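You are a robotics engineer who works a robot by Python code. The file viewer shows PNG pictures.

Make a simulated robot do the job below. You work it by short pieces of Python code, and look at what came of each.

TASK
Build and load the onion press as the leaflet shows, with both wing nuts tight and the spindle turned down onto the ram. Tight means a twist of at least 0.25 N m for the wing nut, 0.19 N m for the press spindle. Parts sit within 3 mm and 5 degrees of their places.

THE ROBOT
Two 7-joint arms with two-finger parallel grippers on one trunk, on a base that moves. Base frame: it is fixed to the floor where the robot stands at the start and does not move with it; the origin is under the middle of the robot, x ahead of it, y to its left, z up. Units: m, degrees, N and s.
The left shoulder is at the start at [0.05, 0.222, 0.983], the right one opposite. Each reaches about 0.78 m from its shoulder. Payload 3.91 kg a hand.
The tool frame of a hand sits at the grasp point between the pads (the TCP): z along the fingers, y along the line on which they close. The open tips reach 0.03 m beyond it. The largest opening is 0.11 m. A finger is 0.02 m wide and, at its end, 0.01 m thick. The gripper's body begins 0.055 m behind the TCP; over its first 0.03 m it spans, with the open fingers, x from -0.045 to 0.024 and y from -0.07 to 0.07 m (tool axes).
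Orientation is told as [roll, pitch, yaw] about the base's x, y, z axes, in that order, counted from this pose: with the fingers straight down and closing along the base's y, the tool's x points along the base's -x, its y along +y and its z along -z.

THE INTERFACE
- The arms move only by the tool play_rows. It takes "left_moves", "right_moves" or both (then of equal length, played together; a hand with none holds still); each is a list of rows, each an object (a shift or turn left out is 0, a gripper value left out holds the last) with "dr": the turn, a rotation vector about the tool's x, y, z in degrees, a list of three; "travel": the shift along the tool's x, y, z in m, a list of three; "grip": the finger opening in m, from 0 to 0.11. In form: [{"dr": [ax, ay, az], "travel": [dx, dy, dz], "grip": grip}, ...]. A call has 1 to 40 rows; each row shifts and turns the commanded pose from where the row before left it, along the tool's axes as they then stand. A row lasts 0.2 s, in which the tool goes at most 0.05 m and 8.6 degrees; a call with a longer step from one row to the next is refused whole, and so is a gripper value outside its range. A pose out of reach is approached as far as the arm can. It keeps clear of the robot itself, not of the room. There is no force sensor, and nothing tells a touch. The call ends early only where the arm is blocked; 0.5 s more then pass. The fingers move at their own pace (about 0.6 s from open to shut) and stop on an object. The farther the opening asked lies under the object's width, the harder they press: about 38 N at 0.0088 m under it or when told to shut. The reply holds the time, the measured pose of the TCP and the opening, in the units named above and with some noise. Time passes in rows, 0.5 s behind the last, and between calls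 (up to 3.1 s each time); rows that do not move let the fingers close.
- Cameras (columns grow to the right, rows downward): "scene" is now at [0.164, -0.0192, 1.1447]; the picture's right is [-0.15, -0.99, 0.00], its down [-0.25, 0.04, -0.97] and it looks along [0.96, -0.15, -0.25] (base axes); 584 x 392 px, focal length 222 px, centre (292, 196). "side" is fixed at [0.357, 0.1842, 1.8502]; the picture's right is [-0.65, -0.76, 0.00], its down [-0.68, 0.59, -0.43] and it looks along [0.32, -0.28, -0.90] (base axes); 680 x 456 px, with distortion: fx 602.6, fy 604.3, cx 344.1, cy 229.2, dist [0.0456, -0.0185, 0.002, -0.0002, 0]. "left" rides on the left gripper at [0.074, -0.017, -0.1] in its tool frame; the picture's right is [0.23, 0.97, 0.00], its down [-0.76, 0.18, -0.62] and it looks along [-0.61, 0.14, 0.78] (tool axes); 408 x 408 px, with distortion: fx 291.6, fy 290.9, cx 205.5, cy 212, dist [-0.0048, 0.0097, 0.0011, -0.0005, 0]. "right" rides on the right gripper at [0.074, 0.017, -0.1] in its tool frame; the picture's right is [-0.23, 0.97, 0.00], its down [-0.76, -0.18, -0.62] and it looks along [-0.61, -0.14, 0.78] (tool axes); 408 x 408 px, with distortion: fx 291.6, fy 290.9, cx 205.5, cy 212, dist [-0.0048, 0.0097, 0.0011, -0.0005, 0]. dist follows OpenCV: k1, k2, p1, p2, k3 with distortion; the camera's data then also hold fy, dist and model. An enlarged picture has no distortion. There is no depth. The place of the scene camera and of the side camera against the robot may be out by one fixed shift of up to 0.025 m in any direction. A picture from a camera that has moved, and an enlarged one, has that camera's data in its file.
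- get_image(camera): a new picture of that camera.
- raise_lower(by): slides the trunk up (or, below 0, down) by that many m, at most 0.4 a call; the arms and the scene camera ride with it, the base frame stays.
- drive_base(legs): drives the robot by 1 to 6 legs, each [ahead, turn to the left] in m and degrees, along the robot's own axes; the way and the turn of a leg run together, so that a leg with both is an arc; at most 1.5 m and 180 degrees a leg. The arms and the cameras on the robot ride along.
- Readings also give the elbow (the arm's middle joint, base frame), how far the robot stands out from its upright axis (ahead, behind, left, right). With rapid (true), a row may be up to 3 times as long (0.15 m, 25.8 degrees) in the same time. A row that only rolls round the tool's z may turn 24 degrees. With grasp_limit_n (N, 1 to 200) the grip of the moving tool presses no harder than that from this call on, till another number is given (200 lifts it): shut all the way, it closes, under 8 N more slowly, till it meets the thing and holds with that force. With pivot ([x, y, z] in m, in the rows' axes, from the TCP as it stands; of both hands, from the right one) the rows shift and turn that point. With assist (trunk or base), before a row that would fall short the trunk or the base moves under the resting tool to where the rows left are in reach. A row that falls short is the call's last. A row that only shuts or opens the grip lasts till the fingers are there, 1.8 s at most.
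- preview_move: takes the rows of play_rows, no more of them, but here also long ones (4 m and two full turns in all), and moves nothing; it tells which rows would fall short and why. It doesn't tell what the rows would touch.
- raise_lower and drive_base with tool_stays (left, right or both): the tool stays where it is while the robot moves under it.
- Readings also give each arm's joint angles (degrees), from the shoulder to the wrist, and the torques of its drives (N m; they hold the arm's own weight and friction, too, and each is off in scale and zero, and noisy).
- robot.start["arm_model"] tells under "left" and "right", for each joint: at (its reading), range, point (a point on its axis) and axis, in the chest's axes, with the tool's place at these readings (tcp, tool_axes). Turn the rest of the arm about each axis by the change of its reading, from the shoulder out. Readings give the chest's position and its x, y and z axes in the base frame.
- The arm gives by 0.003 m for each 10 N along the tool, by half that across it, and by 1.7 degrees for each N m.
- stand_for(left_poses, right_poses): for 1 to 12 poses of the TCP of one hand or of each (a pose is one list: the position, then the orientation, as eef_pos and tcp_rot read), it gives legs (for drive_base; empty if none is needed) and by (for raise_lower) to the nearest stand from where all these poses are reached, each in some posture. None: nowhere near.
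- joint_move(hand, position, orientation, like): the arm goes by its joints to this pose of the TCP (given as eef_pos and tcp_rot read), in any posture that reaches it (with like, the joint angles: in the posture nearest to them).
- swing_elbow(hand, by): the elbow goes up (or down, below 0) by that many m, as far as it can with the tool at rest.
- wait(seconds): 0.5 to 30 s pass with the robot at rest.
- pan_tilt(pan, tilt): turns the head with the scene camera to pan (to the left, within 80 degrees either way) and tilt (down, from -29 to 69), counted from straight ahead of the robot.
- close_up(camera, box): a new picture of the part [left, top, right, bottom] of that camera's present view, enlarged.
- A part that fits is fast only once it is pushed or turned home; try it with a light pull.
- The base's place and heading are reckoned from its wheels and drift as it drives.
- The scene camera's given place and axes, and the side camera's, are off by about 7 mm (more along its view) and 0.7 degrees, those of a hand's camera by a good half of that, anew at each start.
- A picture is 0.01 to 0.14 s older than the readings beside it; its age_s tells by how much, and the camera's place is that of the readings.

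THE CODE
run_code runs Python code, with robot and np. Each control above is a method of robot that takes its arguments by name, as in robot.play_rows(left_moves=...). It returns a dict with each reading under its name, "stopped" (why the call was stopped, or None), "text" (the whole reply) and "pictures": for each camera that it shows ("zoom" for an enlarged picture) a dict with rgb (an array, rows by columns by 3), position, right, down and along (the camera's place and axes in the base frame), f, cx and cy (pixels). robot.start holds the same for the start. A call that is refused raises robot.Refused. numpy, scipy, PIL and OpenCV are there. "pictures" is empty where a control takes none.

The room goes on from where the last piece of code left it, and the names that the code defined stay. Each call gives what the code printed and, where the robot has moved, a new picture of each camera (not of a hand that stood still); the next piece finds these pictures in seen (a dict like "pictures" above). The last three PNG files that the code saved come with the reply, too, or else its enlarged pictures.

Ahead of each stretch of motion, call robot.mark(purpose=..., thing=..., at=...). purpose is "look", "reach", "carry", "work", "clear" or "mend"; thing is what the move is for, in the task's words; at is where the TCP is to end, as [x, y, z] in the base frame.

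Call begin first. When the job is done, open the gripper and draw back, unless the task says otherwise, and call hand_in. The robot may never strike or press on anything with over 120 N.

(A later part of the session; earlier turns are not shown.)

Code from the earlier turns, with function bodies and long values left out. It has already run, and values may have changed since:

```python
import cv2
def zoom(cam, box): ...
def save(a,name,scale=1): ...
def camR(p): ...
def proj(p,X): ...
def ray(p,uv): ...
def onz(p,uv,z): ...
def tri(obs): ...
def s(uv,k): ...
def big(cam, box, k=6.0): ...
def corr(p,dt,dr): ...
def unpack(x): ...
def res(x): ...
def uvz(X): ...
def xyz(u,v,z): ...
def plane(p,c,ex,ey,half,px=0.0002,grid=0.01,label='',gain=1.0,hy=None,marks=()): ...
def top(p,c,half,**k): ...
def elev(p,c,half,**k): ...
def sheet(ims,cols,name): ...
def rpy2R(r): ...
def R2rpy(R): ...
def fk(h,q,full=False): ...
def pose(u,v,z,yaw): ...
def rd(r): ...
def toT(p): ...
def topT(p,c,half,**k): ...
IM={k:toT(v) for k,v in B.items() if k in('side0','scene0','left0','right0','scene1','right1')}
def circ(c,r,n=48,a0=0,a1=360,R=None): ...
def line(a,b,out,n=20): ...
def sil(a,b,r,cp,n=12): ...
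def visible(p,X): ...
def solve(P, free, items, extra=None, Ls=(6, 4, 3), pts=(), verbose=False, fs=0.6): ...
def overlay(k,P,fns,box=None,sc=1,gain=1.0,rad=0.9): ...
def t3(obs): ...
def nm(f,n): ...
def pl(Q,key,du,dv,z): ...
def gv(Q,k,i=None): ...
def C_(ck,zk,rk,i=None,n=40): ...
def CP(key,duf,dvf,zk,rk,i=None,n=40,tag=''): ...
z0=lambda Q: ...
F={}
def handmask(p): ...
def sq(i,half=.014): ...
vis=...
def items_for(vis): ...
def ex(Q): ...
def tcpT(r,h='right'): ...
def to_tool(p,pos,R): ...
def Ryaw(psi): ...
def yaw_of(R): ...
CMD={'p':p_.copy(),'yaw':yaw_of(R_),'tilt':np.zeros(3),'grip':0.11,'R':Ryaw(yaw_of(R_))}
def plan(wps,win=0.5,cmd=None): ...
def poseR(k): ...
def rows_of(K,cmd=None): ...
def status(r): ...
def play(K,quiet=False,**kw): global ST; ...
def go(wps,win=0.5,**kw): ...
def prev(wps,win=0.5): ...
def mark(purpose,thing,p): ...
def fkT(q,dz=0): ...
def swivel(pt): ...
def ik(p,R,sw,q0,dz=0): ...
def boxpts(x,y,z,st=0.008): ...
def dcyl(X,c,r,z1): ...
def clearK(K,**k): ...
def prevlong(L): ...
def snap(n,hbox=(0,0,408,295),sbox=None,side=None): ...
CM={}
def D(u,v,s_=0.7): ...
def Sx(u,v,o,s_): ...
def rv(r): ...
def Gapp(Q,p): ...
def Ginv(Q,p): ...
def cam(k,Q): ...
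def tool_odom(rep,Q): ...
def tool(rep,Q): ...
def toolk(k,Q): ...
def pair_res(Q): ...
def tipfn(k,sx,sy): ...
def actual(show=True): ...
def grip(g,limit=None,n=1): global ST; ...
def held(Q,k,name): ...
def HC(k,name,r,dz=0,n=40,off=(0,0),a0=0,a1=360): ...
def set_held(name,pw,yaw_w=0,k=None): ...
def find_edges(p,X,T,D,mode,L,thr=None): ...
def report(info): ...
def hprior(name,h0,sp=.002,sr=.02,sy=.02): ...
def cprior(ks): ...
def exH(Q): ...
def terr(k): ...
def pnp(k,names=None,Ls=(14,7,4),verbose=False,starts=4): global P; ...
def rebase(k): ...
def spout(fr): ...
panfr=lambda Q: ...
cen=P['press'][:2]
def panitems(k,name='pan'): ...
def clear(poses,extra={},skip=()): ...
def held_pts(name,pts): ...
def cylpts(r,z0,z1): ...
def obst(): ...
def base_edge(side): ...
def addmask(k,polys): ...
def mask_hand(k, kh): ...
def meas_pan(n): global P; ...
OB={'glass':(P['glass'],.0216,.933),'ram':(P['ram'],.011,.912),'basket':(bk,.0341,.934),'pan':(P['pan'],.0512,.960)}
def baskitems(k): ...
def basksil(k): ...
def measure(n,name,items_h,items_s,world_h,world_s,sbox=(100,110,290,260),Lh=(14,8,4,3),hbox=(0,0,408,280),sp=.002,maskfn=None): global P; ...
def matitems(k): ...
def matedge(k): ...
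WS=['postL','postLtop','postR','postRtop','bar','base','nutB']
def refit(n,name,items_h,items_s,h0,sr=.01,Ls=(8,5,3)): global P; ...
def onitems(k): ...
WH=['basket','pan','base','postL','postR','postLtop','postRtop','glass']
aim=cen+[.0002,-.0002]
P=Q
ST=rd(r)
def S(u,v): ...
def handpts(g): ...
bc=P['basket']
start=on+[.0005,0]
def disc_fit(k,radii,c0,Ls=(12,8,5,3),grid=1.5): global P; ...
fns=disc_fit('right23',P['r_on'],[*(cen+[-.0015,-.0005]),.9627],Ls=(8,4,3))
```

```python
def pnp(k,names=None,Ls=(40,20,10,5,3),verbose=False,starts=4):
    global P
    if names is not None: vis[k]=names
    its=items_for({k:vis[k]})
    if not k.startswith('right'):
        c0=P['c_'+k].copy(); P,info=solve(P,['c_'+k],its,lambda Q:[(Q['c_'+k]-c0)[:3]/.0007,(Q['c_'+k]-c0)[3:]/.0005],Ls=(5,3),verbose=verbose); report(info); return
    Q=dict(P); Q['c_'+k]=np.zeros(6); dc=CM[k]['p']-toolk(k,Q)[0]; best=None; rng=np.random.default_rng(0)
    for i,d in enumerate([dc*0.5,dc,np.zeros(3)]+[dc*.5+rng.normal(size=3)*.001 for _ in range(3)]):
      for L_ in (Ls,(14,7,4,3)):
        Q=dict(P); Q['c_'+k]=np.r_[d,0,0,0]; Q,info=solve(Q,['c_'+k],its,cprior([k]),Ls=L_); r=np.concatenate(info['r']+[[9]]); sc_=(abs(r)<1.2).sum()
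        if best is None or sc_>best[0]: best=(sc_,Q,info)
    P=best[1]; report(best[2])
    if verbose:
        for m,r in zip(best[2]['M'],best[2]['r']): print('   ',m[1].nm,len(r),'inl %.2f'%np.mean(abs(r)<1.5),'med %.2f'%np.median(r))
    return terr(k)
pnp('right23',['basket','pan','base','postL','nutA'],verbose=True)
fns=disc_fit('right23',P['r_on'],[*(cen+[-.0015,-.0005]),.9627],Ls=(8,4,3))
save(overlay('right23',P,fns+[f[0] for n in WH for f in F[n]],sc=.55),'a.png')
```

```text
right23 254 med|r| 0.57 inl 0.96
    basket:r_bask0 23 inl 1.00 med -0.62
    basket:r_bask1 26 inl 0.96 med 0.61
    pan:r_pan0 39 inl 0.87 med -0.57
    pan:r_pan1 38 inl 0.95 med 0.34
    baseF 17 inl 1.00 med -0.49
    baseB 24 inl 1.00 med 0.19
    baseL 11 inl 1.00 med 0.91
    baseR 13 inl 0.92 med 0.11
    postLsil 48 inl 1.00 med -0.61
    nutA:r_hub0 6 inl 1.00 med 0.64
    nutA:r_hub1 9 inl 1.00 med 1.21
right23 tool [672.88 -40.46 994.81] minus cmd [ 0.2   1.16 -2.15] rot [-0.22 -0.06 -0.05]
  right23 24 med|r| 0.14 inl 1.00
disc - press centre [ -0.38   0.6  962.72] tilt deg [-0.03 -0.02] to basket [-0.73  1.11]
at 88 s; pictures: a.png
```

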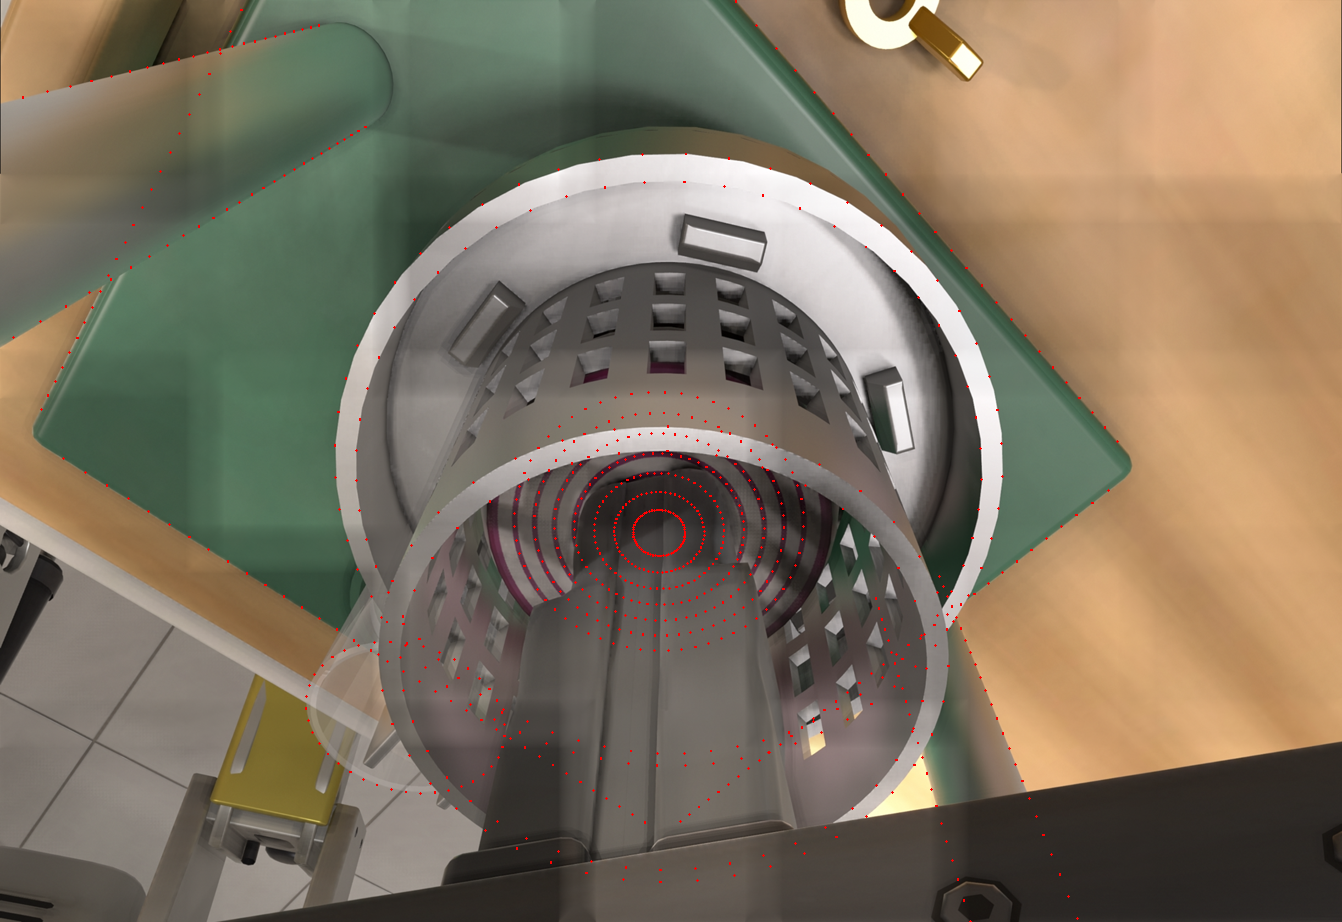

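```python
a=t3([('side0',S(1055,165)),('scene0',(1153,139)),('scene1',(1128,50))]); print(a)
sheet([topT(cam('side0',P),np.array([.791,-.343,.949]),.035,px=.0001,grid=.005,gain=1.6,hy=.05),elev(cam('scene0',P),np.array([.791,-.343,.915]),.035,px=.0001,grid=.005,gain=1.6,hy=.05)],2,'b.png')
```

```text
(array([ 0.7888, -0.3416,  0.9497]), [0.0005, 0.0009, 0.0009])
at 88 s; pictures: b.png
```

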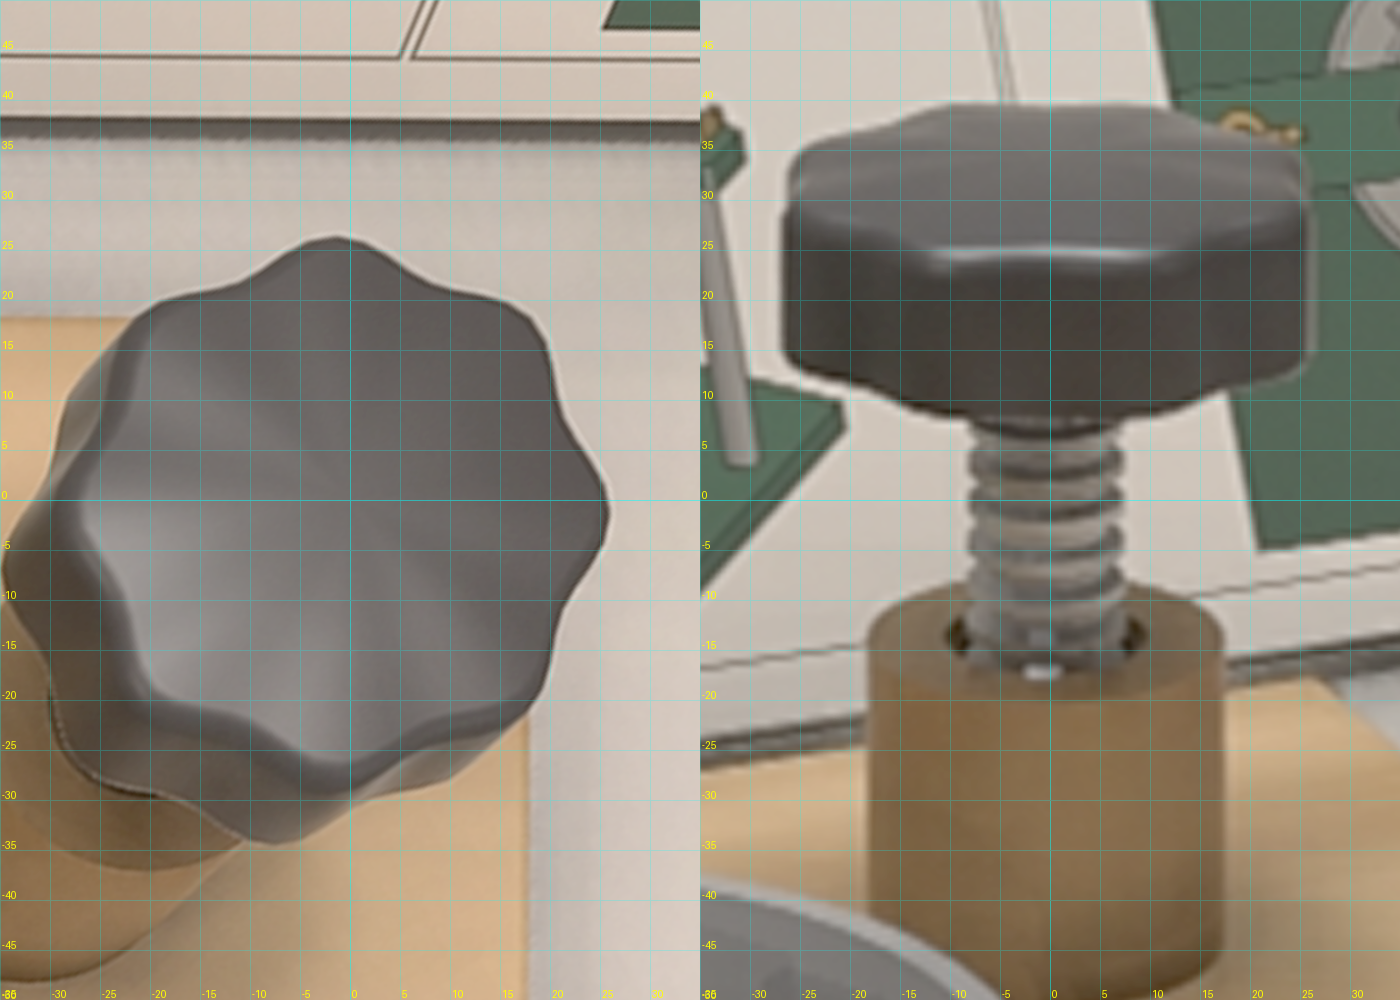

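```python
P['knob']=np.array([.7905,-.3418]); mB=P['matB']; rebase('right23'); CMD['p'][2]+=.001
def obst():
    o={}
    for n,g in(('L',1),('R',-1)):
        c=pl(P,'press',0,g*P['half'],0); o['post'+n]=(c,.008,P['z_sh']); o['stud'+n]=(c,.004,P['z_stud'])
    o.update(OB); return o
OB['knob']=(P['knob'],.0265,.949)
for i,u_ in enumerate(np.arange(.632,.7395,.004)): OB['handle%d'%i]=((u_,-.388),.006,.901)
def cK(K,**k):
    c=clearK(K,**k); h=[v for n,v in c.items() if 'handle' in n]; c={n:v for n,v in c.items() if 'handle' not in n}
    if h: c['handle']=min(h)
    return c
wp=[dict(z=1.045,v=.1),dict(p=[.672,-.05,1.105],grip=.03,v=.16),dict(p=[.685,-.17,1.105],yaw=-121,grip=.066),dict(p=[.708,-.335,1.02],yaw=-117),dict(p=[*mB,.98],v=.12),dict(z=.94,v=.08)]
print(cK(plan(wp),skip=('basket','pan'))); prev(wp)
mark("reach","the second mat",[*mB,.9042])
go(wp); actual()
snap(24,hbox=(0,0,408,280),sbox=(230,110,345,215),side=(180,300,293,385)); mask_hand('right24','right24')
pnp('right24',['matB','nutB','bar','ram','onionB'])
allf=[f[0] for v in F.values() for f in v]
save(overlay('right24',P,allf,sc=.55),'a.png'); save(overlay('scene24',P,[],sc=1.5,gain=1.3),'b.png'); save(overlay('side24',P,[circ([*P['basket'],.9482],.0315)[0]]+fns,sc=2,gain=1.4),'c.png')
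```

```text
{'postL': 39, 'studL': 36, 'postR': 35, 'studR': 20, 'knob': 7, 'handle': 14}
19 rows; every row is in reach
t 91.9 stop None | tcp [ 711.1 -346.1  941.2] rpy [   0.1    0.1 -117.7] | cmd [ 712.6 -345.9  940. ] -117.0 | open 0.0663 
   q [92.7, 92.6, -93.5, 91.6, -90.1, 89.1, -39.5] tau [5.24, -0.23, 6.46, 0.46, -0.03, -0.04, -0.06] chest z 1.1349
   actual [ 710.84 -347.93  941.6 ] [   0.04    0.07 -117.2 ]  err [-1.76 -1.99  1.6 ] -0.2
  right24 130 med|r| 0.60 inl 0.80
right24 tool [ 711.69 -348.35  941.69] minus cmd [-0.91 -2.41  1.69] rot [ 0.11  0.08 -0.12]
at 92 s; pictures: scene, right, side, a.png, b.png, c.png
```

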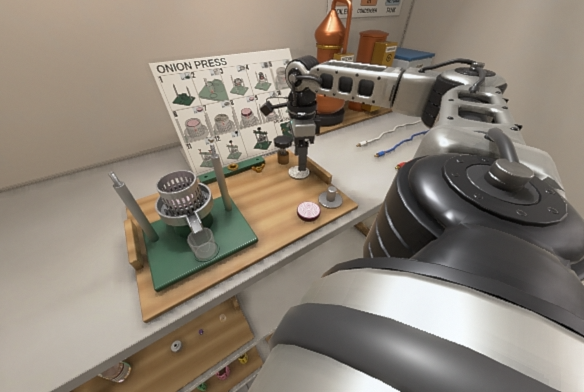

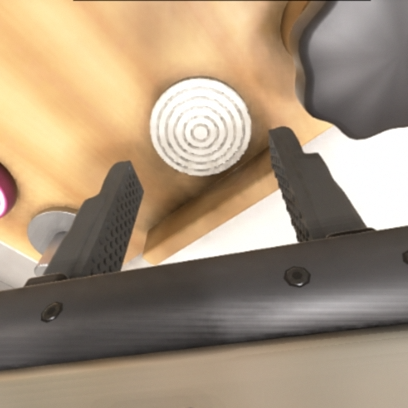

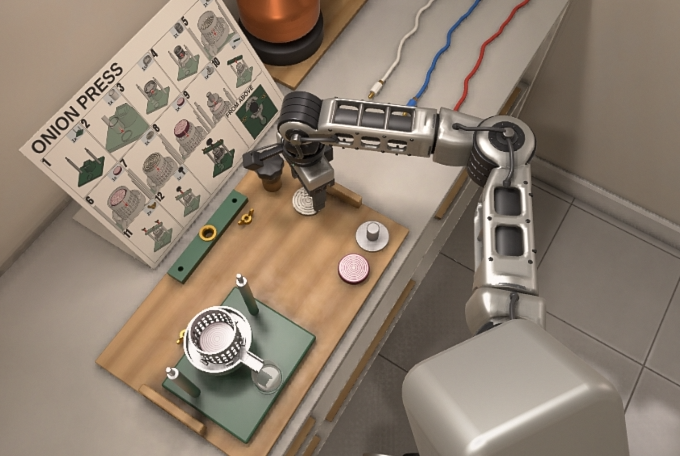

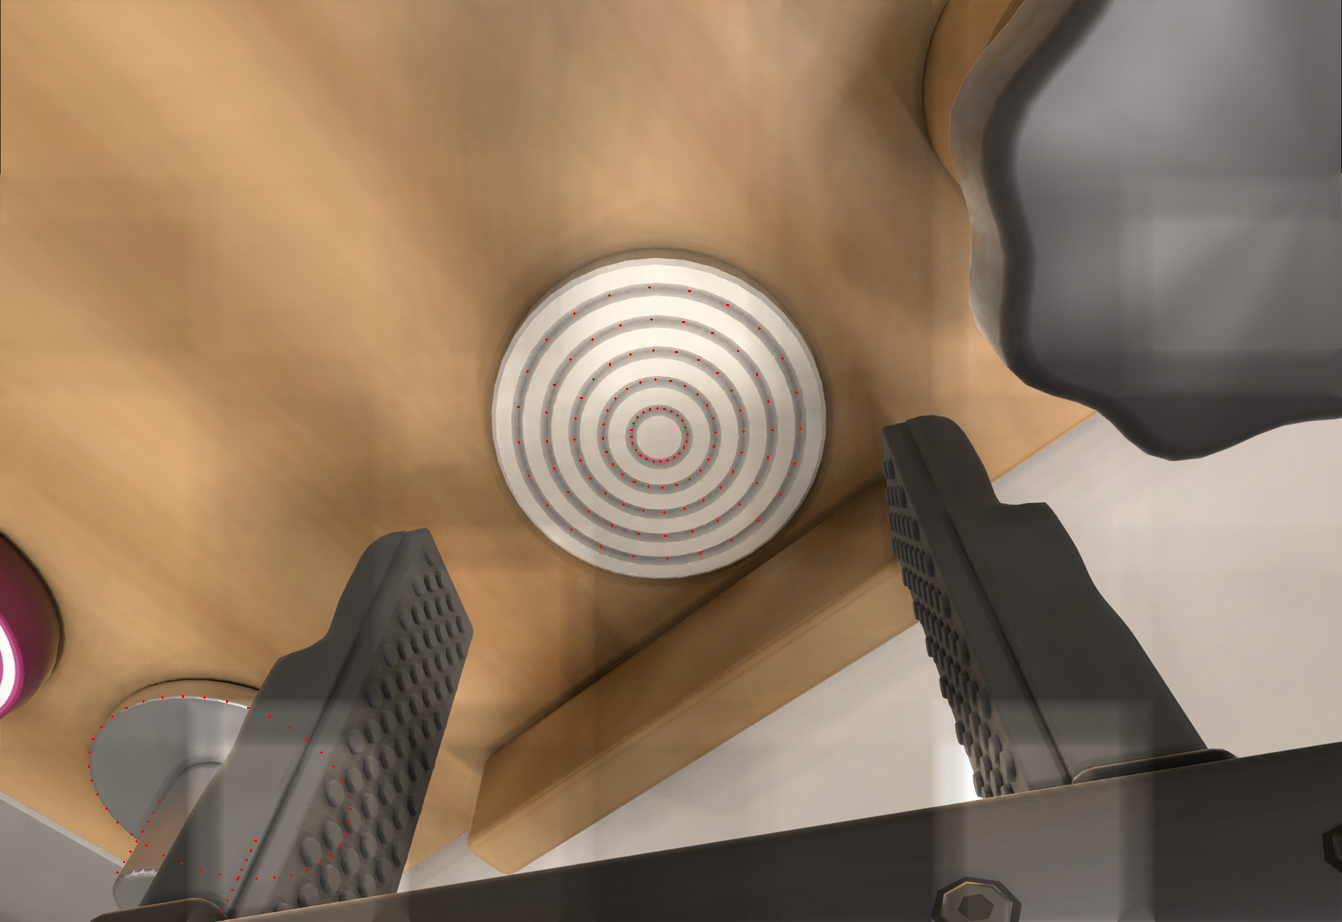

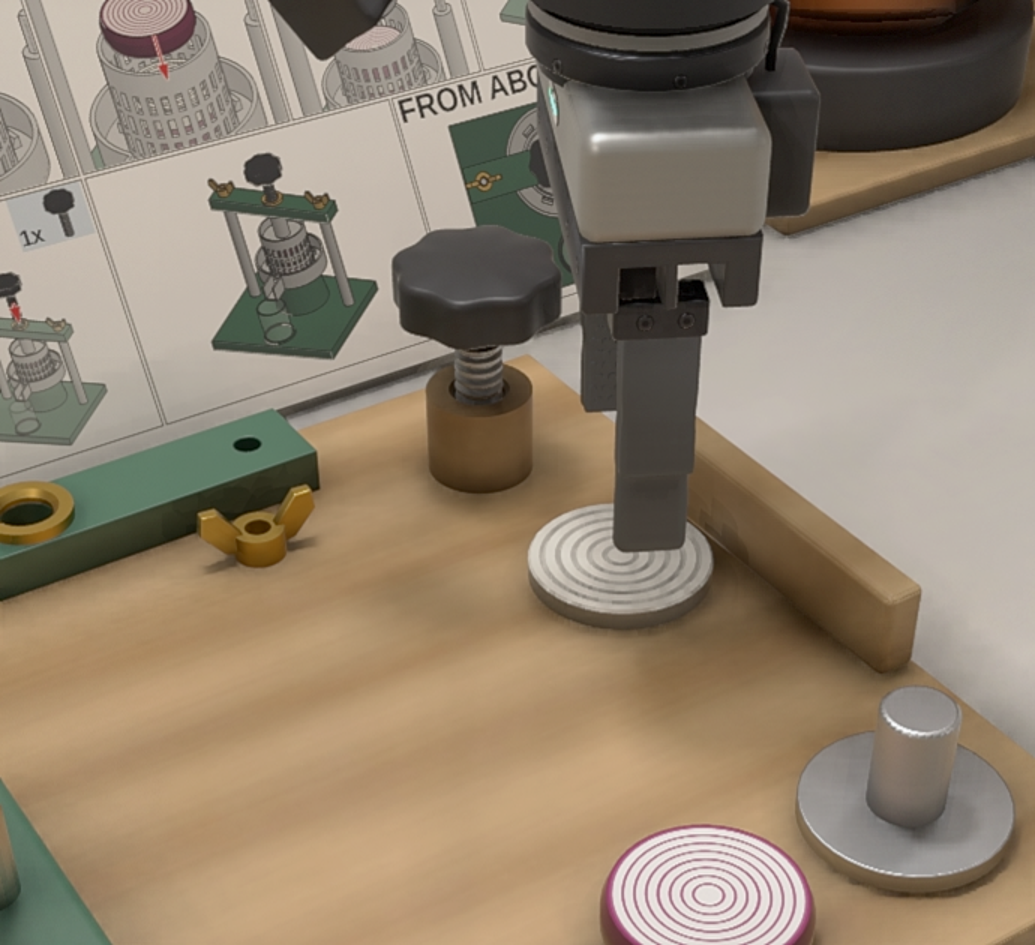

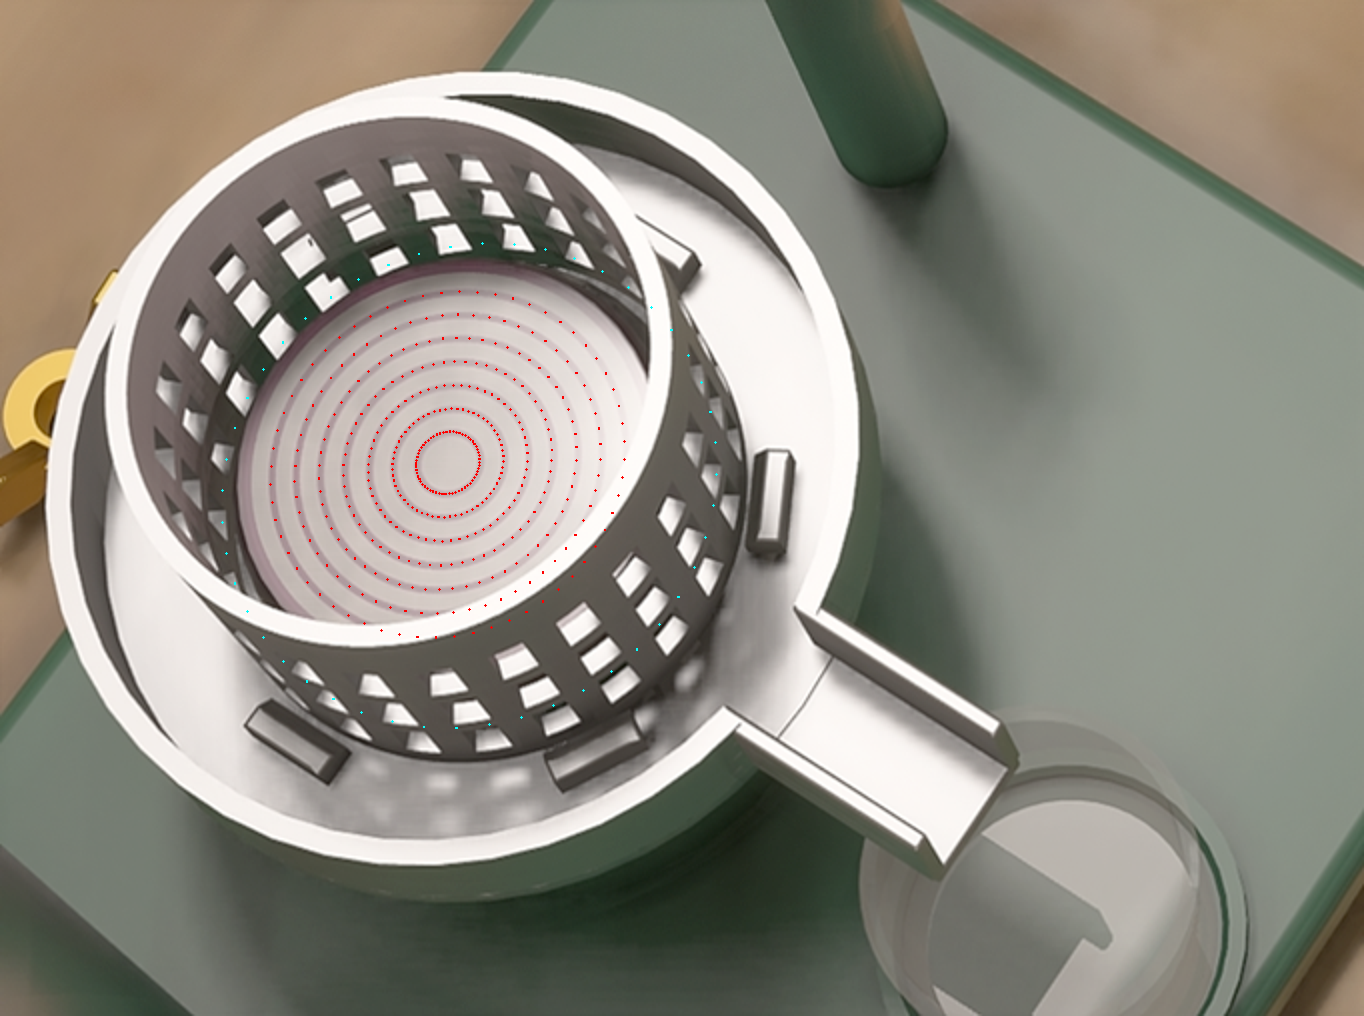

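```python
rebase('right24')
go([dict(p=[*mB,.93],v=.04),dict(z=.9042,v=.04)],win=.3)
grip(0.0,25); assert .055<ST['right_opening']<.061
P['h_mat']=np.array([0,0,.025,0,0,0]); HELD=held_pts('mat',cylpts(.0293,-.008,0))
mark("carry","the second mat",[*bc,1.034])
go([dict(d=[0,0,.03],v=.07)],win=.4); assert ST['right_opening']>.055
wp=[dict(z=1.0,v=.14),dict(p=[.70,-.25,1.10],yaw=-130),dict(p=[.68,-.15,1.112],yaw=-147),dict(p=[.673,-.05,1.108],yaw=-158,v=.17),dict(p=[*bc,1.08],yaw=-160,v=.12),dict(z=1.042,v=.06)]
cl=cK(plan(wp)); print(cl); assert min(cl.values())>=4; prev(wp)
go(wp); actual()
c,R=measure(25,'mat',matitems,matitems,WH,WS,Lh=(20,10,5,3))
c,R=refit(25,'mat',matitems,matitems,[0,0,.0248,0,0,0],Ls=(6,4,3))
print('mat - basket',(c-[*bc,P['z_bask']])*1000)
```

```text
t 93.5 stop None | tcp [ 711.1 -342.8  903. ] rpy [   0.1    0.1 -117.7] | cmd [ 712.6 -345.9  904.2] -117.1 | open 0.0663 
   q [88.6, 91.7, -96.5, 91.2, -90.1, 82.0, -39.0] tau [4.99, -0.22, 6.06, -0.19, -0.04, -0.05, -0.03] chest z 1.1349
t 94.4 stop None | tcp [ 711.2 -342.8  902.8] rpy [   0.1    0.1 -117.7] | cmd [ 712.6 -345.9  904.2] -117.1 | open 0.0575 
   q [88.6, 91.7, -96.5, 91.2, -90.1, 82.0, -38.9] tau [5.13, 0.28, 6.51, 0.33, -0.04, 0.0, -0.05] chest z 1.1349
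t 95.9 stop None | tcp [ 712.3 -342.9  934.1] rpy [   0.1    0.1 -117.7] | cmd [ 712.6 -345.9  934.2] -117.1 | open 0.0575 
   q [90.6, 92.3, -92.7, 91.8, -90.0, 87.7, -38.9] tau [5.78, 0.01, 6.85, 0.46, -0.08, 0.09, 0.01] chest z 1.1349
{'postL': 28, 'studL': 29, 'postR': 27, 'studR': 23, 'basket': 9, 'knob': 10, 'held-studR': 22, 'held-basket': 6, 'held-knob': 23, 'handle': 7}
19 rows; every row is in reach
t 99.9 stop None | tcp [ 675.2  -37.2 1040.6] rpy [   0.    -0.1 -160.4] | cmd [ 672.8  -41.5 1042. ] -160.0 | open 0.0575 
   q [105.2, 53.8, -91.6, 102.1, -79.0, 98.6, 53.3] tau [10.72, -0.94, 6.26, -0.6, -0.08, 0.02, -0.03] chest z 1.1334
   actual [ 672.99  -40.07 1041.06] [   0.15   -0.   -159.9 ]  err [ 0.24  1.44 -0.94] 0.1
  scene25 498 med|r| 0.17 inl 0.96
  right25 178 med|r| 0.76 inl 0.79
in hand [ -1.234    0.0948  24.7035   3.7901 -35.017   -0.0011]
  right25 320 med|r| 0.41 inl 0.88
right25 tool [ 673.16  -39.38 1041.42] minus cmd [ 0.4   2.13 -0.58] rot [ 0.07 -0.27  0.03]
  right25 322 med|r| 0.37 inl 0.89
  scene25 124 med|r| 2.16 inl 0.30
mat at [ 671.95  -39.97 1016.85] (hand cam only [ 671.93  -39.96 1016.72] ) [   0.27   -2.28 -159.98]
right25 tool [ 673.18  -39.4  1041.55] minus cmd [ 0.42  2.11 -0.45] rot [ 0.05 -0.27  0.02]
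  right25 159 med|r| 1.15 inl 0.65
  scene25 173 med|r| 0.41 inl 0.89
in hand [-0.7259  0.2918 23.755   4.3242 -6.3416 -0.0651] at [ 672.4987  -39.9814 1017.7965] [   0.3    -0.64 -159.98]
mat - basket [-0.2584  1.5236 14.9473]
at 100 s; pictures: scene, right, side, a.png, b.png
```

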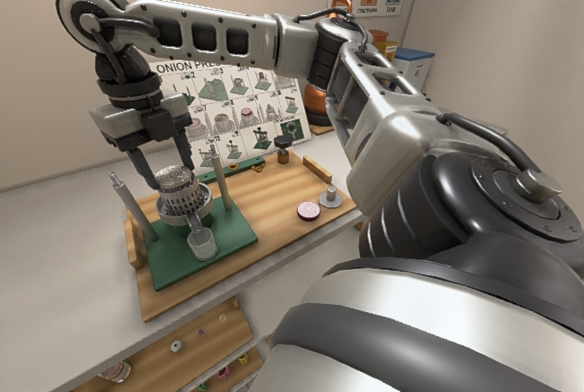

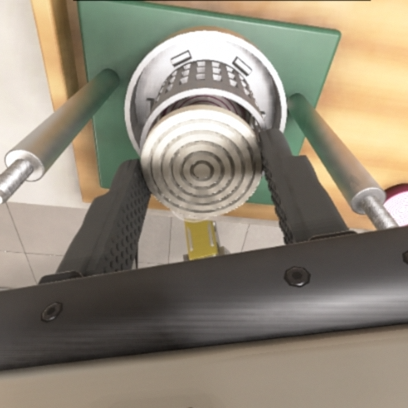

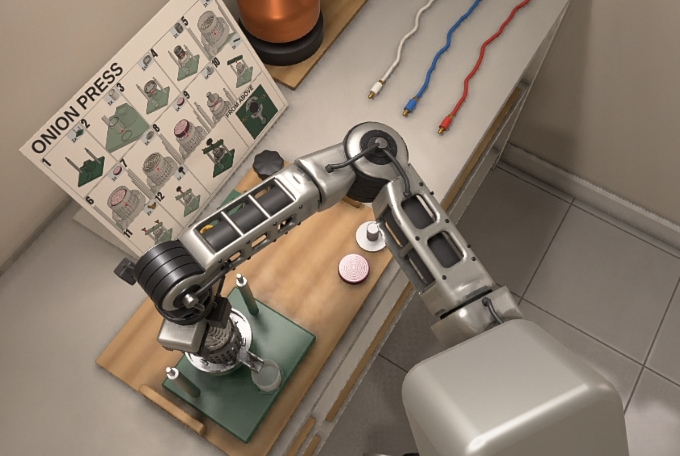

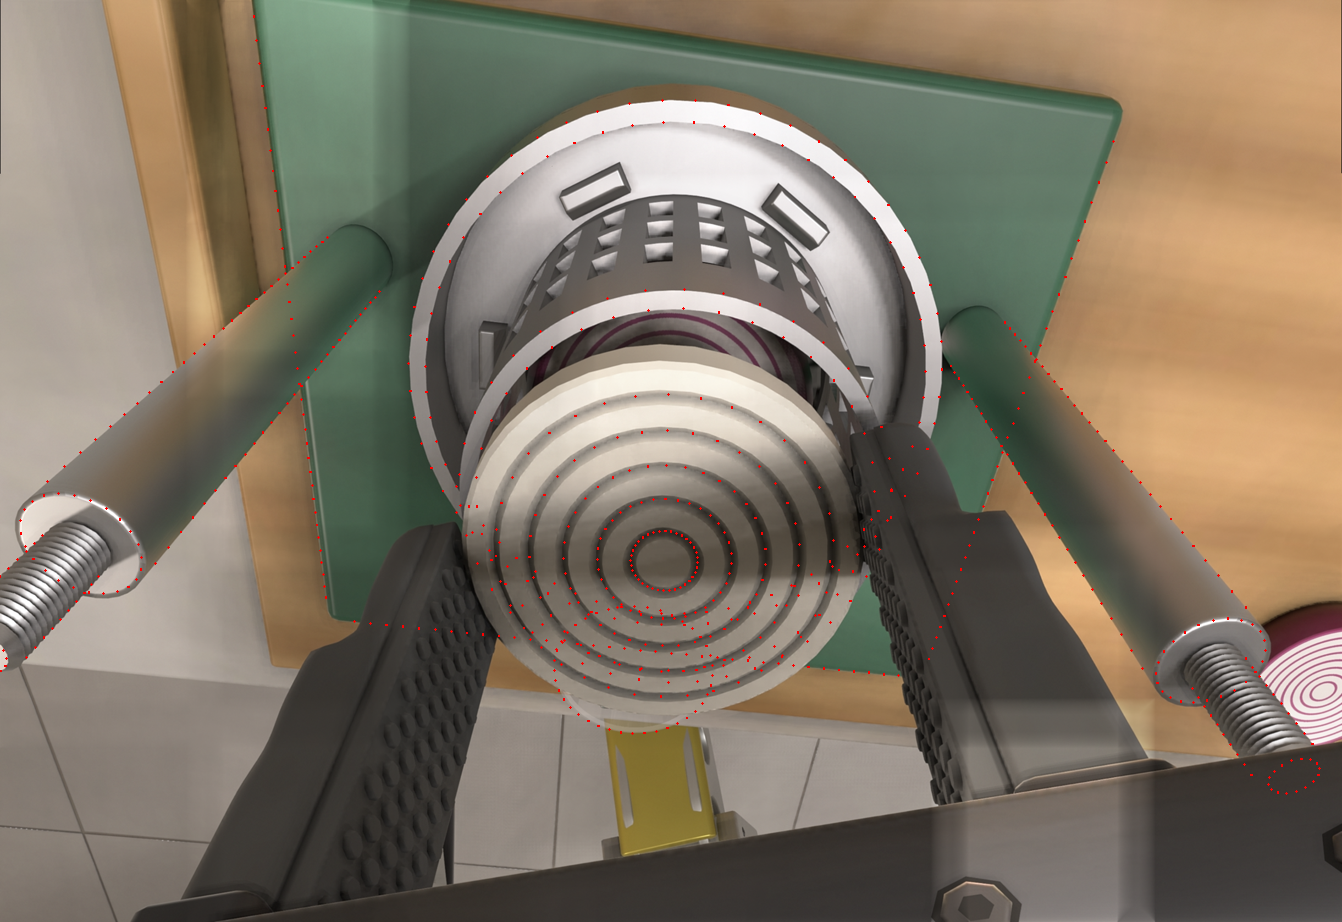

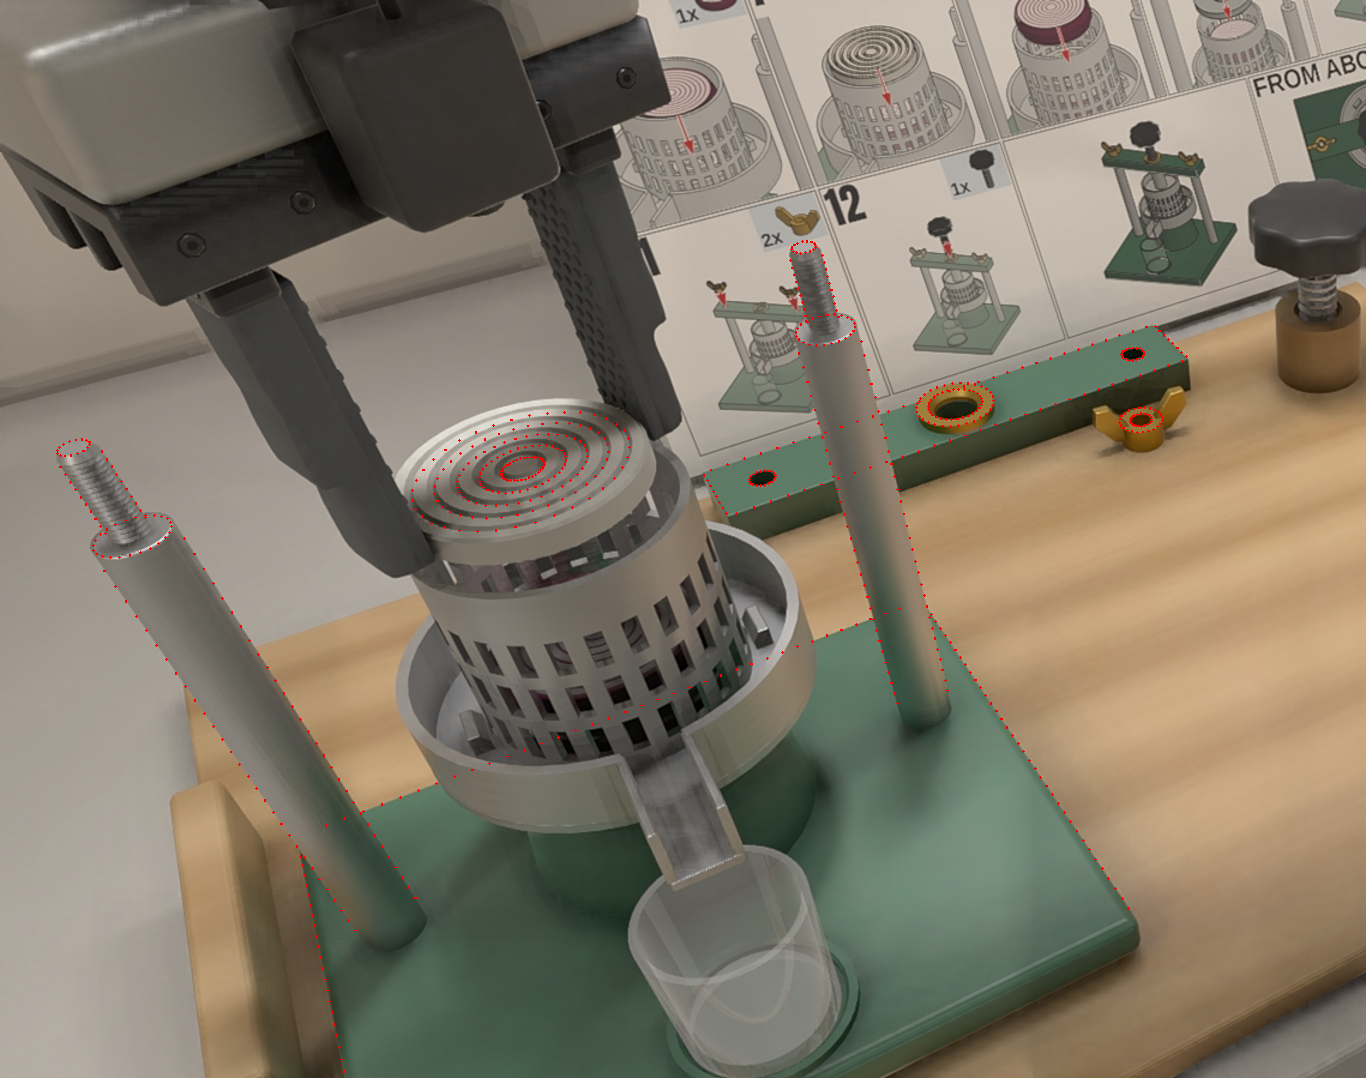

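```python
rebase('right25')
go([dict(d=np.r_[aim-c[:2],-.003],v=.02),dict(z=1.0348,v=.015)],win=.3)
mark("clear","the second mat",[*bc,1.058])
grip(0.072); HELD=None; oB=P['onionB']
wp=[dict(z=1.055,v=.08),dict(p=[.612,-.058,1.06],yaw=-148,v=.16),dict(p=[.585,-.17,1.04],yaw=-133),dict(p=[*(oB+[.0005,.0015]),.98],yaw=-125),dict(z=.94,v=.12),dict(z=.9055,v=.06)]
OB['ramdisc']=(P['ram'],.030,.878)
cl=cK(plan(wp)); print(cl); assert min(cl.values())>=3; prev(wp)
mark("reach","the second onion slice",[*oB,.9055])
go(wp); actual()
snap(26,hbox=(0,0,408,280),side=(180,300,293,385)); mask_hand('right26','right26'); pnp('right26',['onionB','ram','base','postR'])
IM['side26']['mask']=np.zeros(IM['side26']['rgb'].shape[:2],np.uint8)
fns=disc_fit('side26',P['r_mat'][:5],[*bc,.9705],Ls=(5,3),grid=1)
save(overlay('right26',P,allf,sc=.5),'a.png'); save(overlay('side26',P,fns,sc=1.6,gain=1),'c.png')
```

```text
t 101.0 stop None | tcp [ 674.1  -39.3 1033.7] rpy [   0.    -0.1 -160.3] | cmd [ 673.3  -40.6 1034.8] -160.0 | open 0.0575 
   q [105.4, 54.2, -93.3, 102.7, -79.2, 97.1, 53.3] tau [10.62, -0.93, 6.32, -0.43, -0.1, -0.06, -0.03] chest z 1.1362
t 101.6 stop None | tcp [ 674.2  -39.2 1033.7] rpy [   0.    -0.1 -160.4] | cmd [ 673.3  -40.6 1034.8] -160.0 | open 0.0725 
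   q [105.3, 54.2, -93.3, 102.7, -79.2, 97.1, 53.3] tau [10.64, -1.4, 6.27, -0.79, -0.08, 0.05, -0.05] chest z 1.1362
{'postL': 19, 'studL': 22, 'postR': 16, 'studR': 16, 'ram': 36, 'basket': 3, 'ramdisc': 18}
17 rows; every row is in reach
t 105.4 stop None | tcp [ 570.8 -270.   904.7] rpy [   0.2   -0.1 -125.3] | cmd [ 571.3 -272.7  905.5] -125.0 | open 0.0725 
   q [96.8, 108.7, -104.7, 130.7, -97.3, 85.3, -8.0] tau [1.46, -1.44, 5.24, 0.64, -0.06, -0.05, -0.05] chest z 1.1354
   actual [ 569.63 -274.2   904.09] [   0.36   -0.18 -124.94]  err [-1.64 -1.53 -1.41] 0.06
  right26 127 med|r| 0.16 inl 0.98
right26 tool [ 569.81 -273.31  905.45] minus cmd [-1.46 -0.64 -0.05] rot [ 0.32 -0.2   0.05]
  side26 251 med|r| 0.37 inl 0.88
disc - press centre [ -0.05  -1.16 970.35] tilt deg [-0.13  0.55] to basket [-0.4  -0.65]
at 105 s; pictures: scene, right, side, a.png, c.png
```

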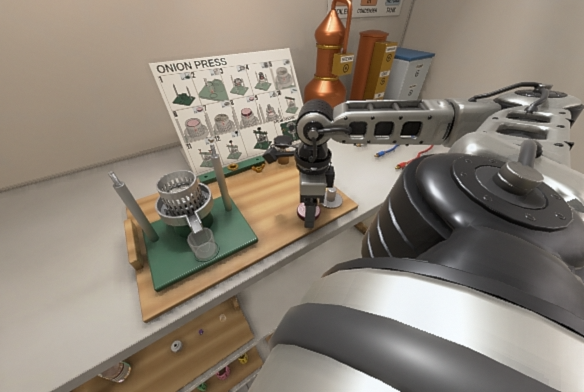

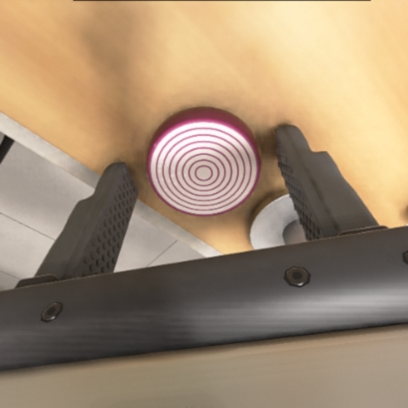

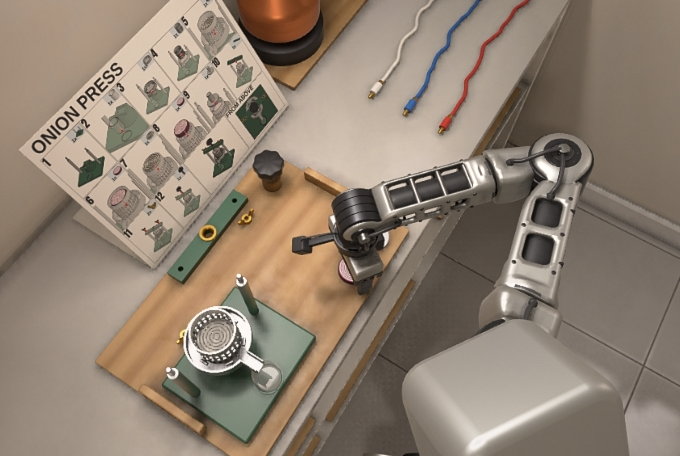

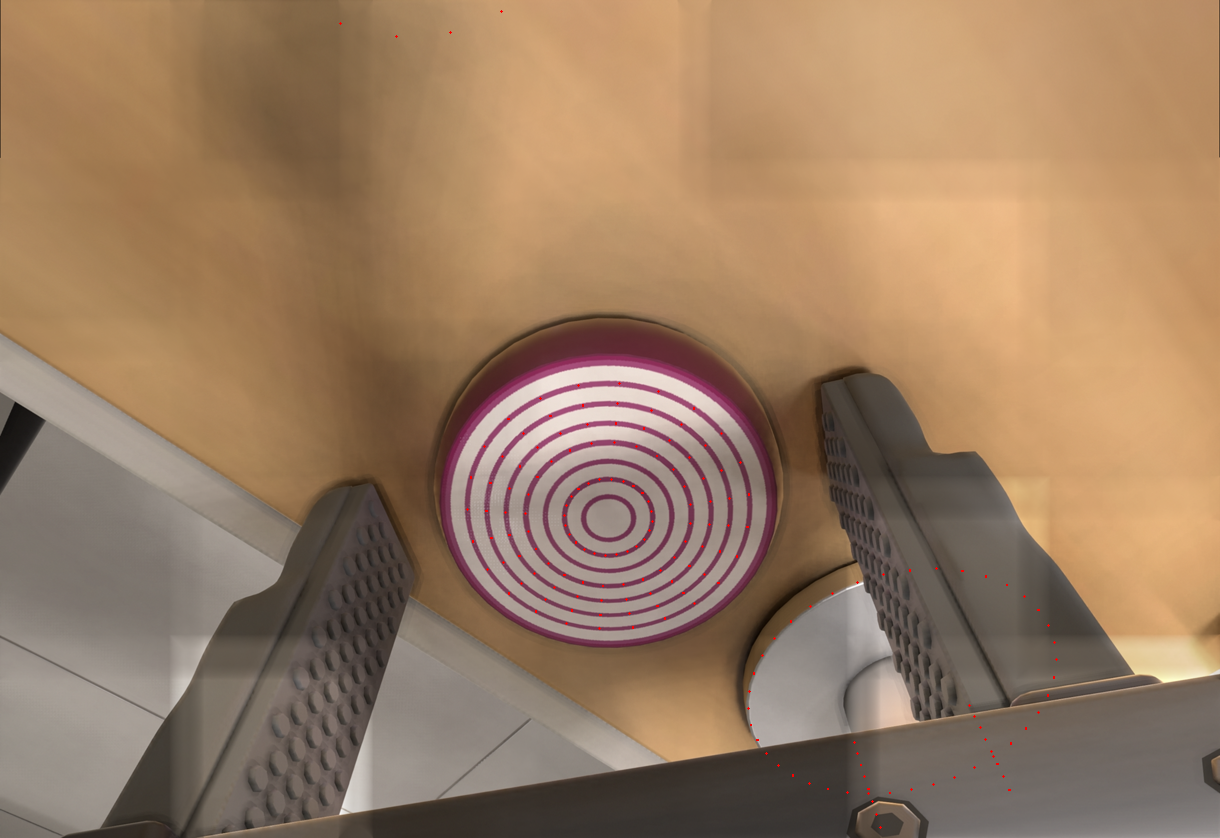

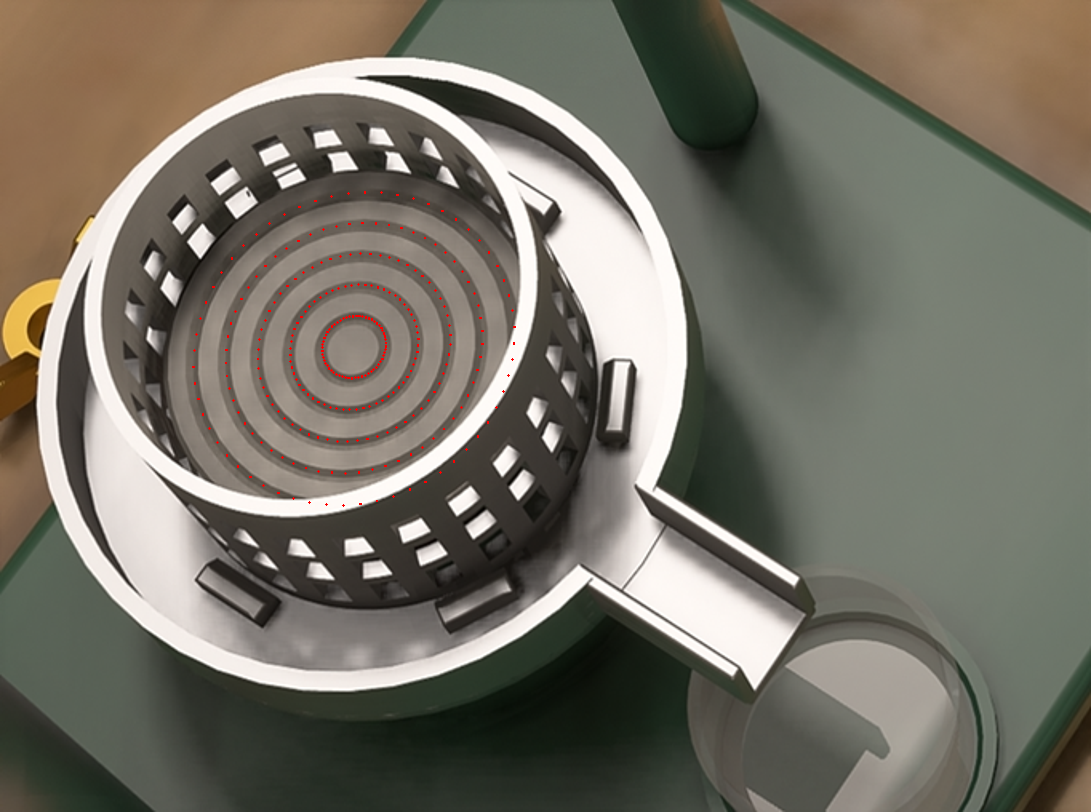

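```python
grip(0.0,22); assert .050<ST['right_opening']<.058
P['h_onion']=np.array([0,0,.020,0,0,0]); HELD=held_pts('onion',cylpts(.0275,-.0145,0))
mark("carry","the second onion slice",[*bc,1.034])
go([dict(d=[0,0,.03],v=.07)],win=.4); assert ST['right_opening']>.05
wp=[dict(z=.99,v=.15),dict(p=[.585,-.16,1.045]),dict(p=[.612,-.058,1.06],v=.17),dict(p=[*aim,1.058],v=.13),dict(z=1.043,v=.04)]
cl=cK(plan(wp)); print(cl); assert min(cl.values())>=4
go(wp); actual()
WH2=['basket','pan','base','postL','postLtop','nutA']
c,R=measure(27,'onion',onitems,onitems,WH2,WS,Lh=(16,10,5,3))
print('onion - basket',(c-[*bc,P['z_bask']])*1000)
```

```text
t 107.1 stop None | tcp [ 571.2 -270.4  904.7] rpy [  -0.1   -0.1 -125.5] | cmd [ 571.3 -272.7  905.5] -125.0 | open 0.0548 
   q [99.3, 108.7, -106.6, 130.4, -97.3, 86.1, -8.3] tau [1.28, -1.48, 5.31, 0.81, -0.02, 0.0, -0.05] chest z 1.1354
t 108.3 stop None | tcp [ 570.6 -268.8  935.3] rpy [  -0.1   -0.1 -125.5] | cmd [ 571.3 -272.7  935.5] -125.0 | open 0.0548 
   q [100.7, 109.1, -100.8, 131.1, -93.0, 91.9, -8.4] tau [2.04, -1.92, 5.38, 0.47, -0.02, 0.05, -0.07] chest z 1.1354
{'postR': 24, 'studR': 24, 'ram': 37, 'basket': 10, 'ramdisc': 35, 'held-postR': 38, 'held-ram': 35, 'held-basket': 6, 'held-ramdisc': 30}
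t 111.6 stop None | tcp [ 674.   -39.7 1043.2] rpy [  -0.1   -0.1 -125.5] | cmd [ 672.6  -41.2 1043. ] -125.0 | open 0.0548 
   q [105.3, 54.1, -91.1, 102.2, -78.6, 99.2, 18.4] tau [10.61, -0.75, 6.17, -0.67, -0.11, -0.02, -0.06] chest z 1.1319
   actual [ 672.06  -41.38 1041.93] [   0.01   -0.14 -124.87]  err [-0.54 -0.18 -1.07] 0.13
  scene27 495 med|r| 0.16 inl 0.97
  right27 180 med|r| 0.10 inl 1.00
in hand [-0.9439  0.0469 18.6885  0.2831  4.9218 -0.0009]
  right27 246 med|r| 0.38 inl 0.90
right27 tool [ 671.92  -41.3  1042.96] minus cmd [-0.68 -0.1  -0.04] rot [-0.24 -0.28  0.  ]
  right27 247 med|r| 0.39 inl 0.88
  scene27 88 med|r| 0.13 inl 1.00
onion at [ 671.29  -42.12 1024.19] (hand cam only [ 671.3   -42.13 1024.27] ) [  -0.23    0.   -125.  ]
right27 tool [ 671.91  -41.3  1042.87] minus cmd [-0.7  -0.1  -0.13] rot [-0.25 -0.28  0.  ]
onion - basket [-1.4697 -0.6197 21.3415]
at 112 s; pictures: scene, right, side, a.png, b.png
```

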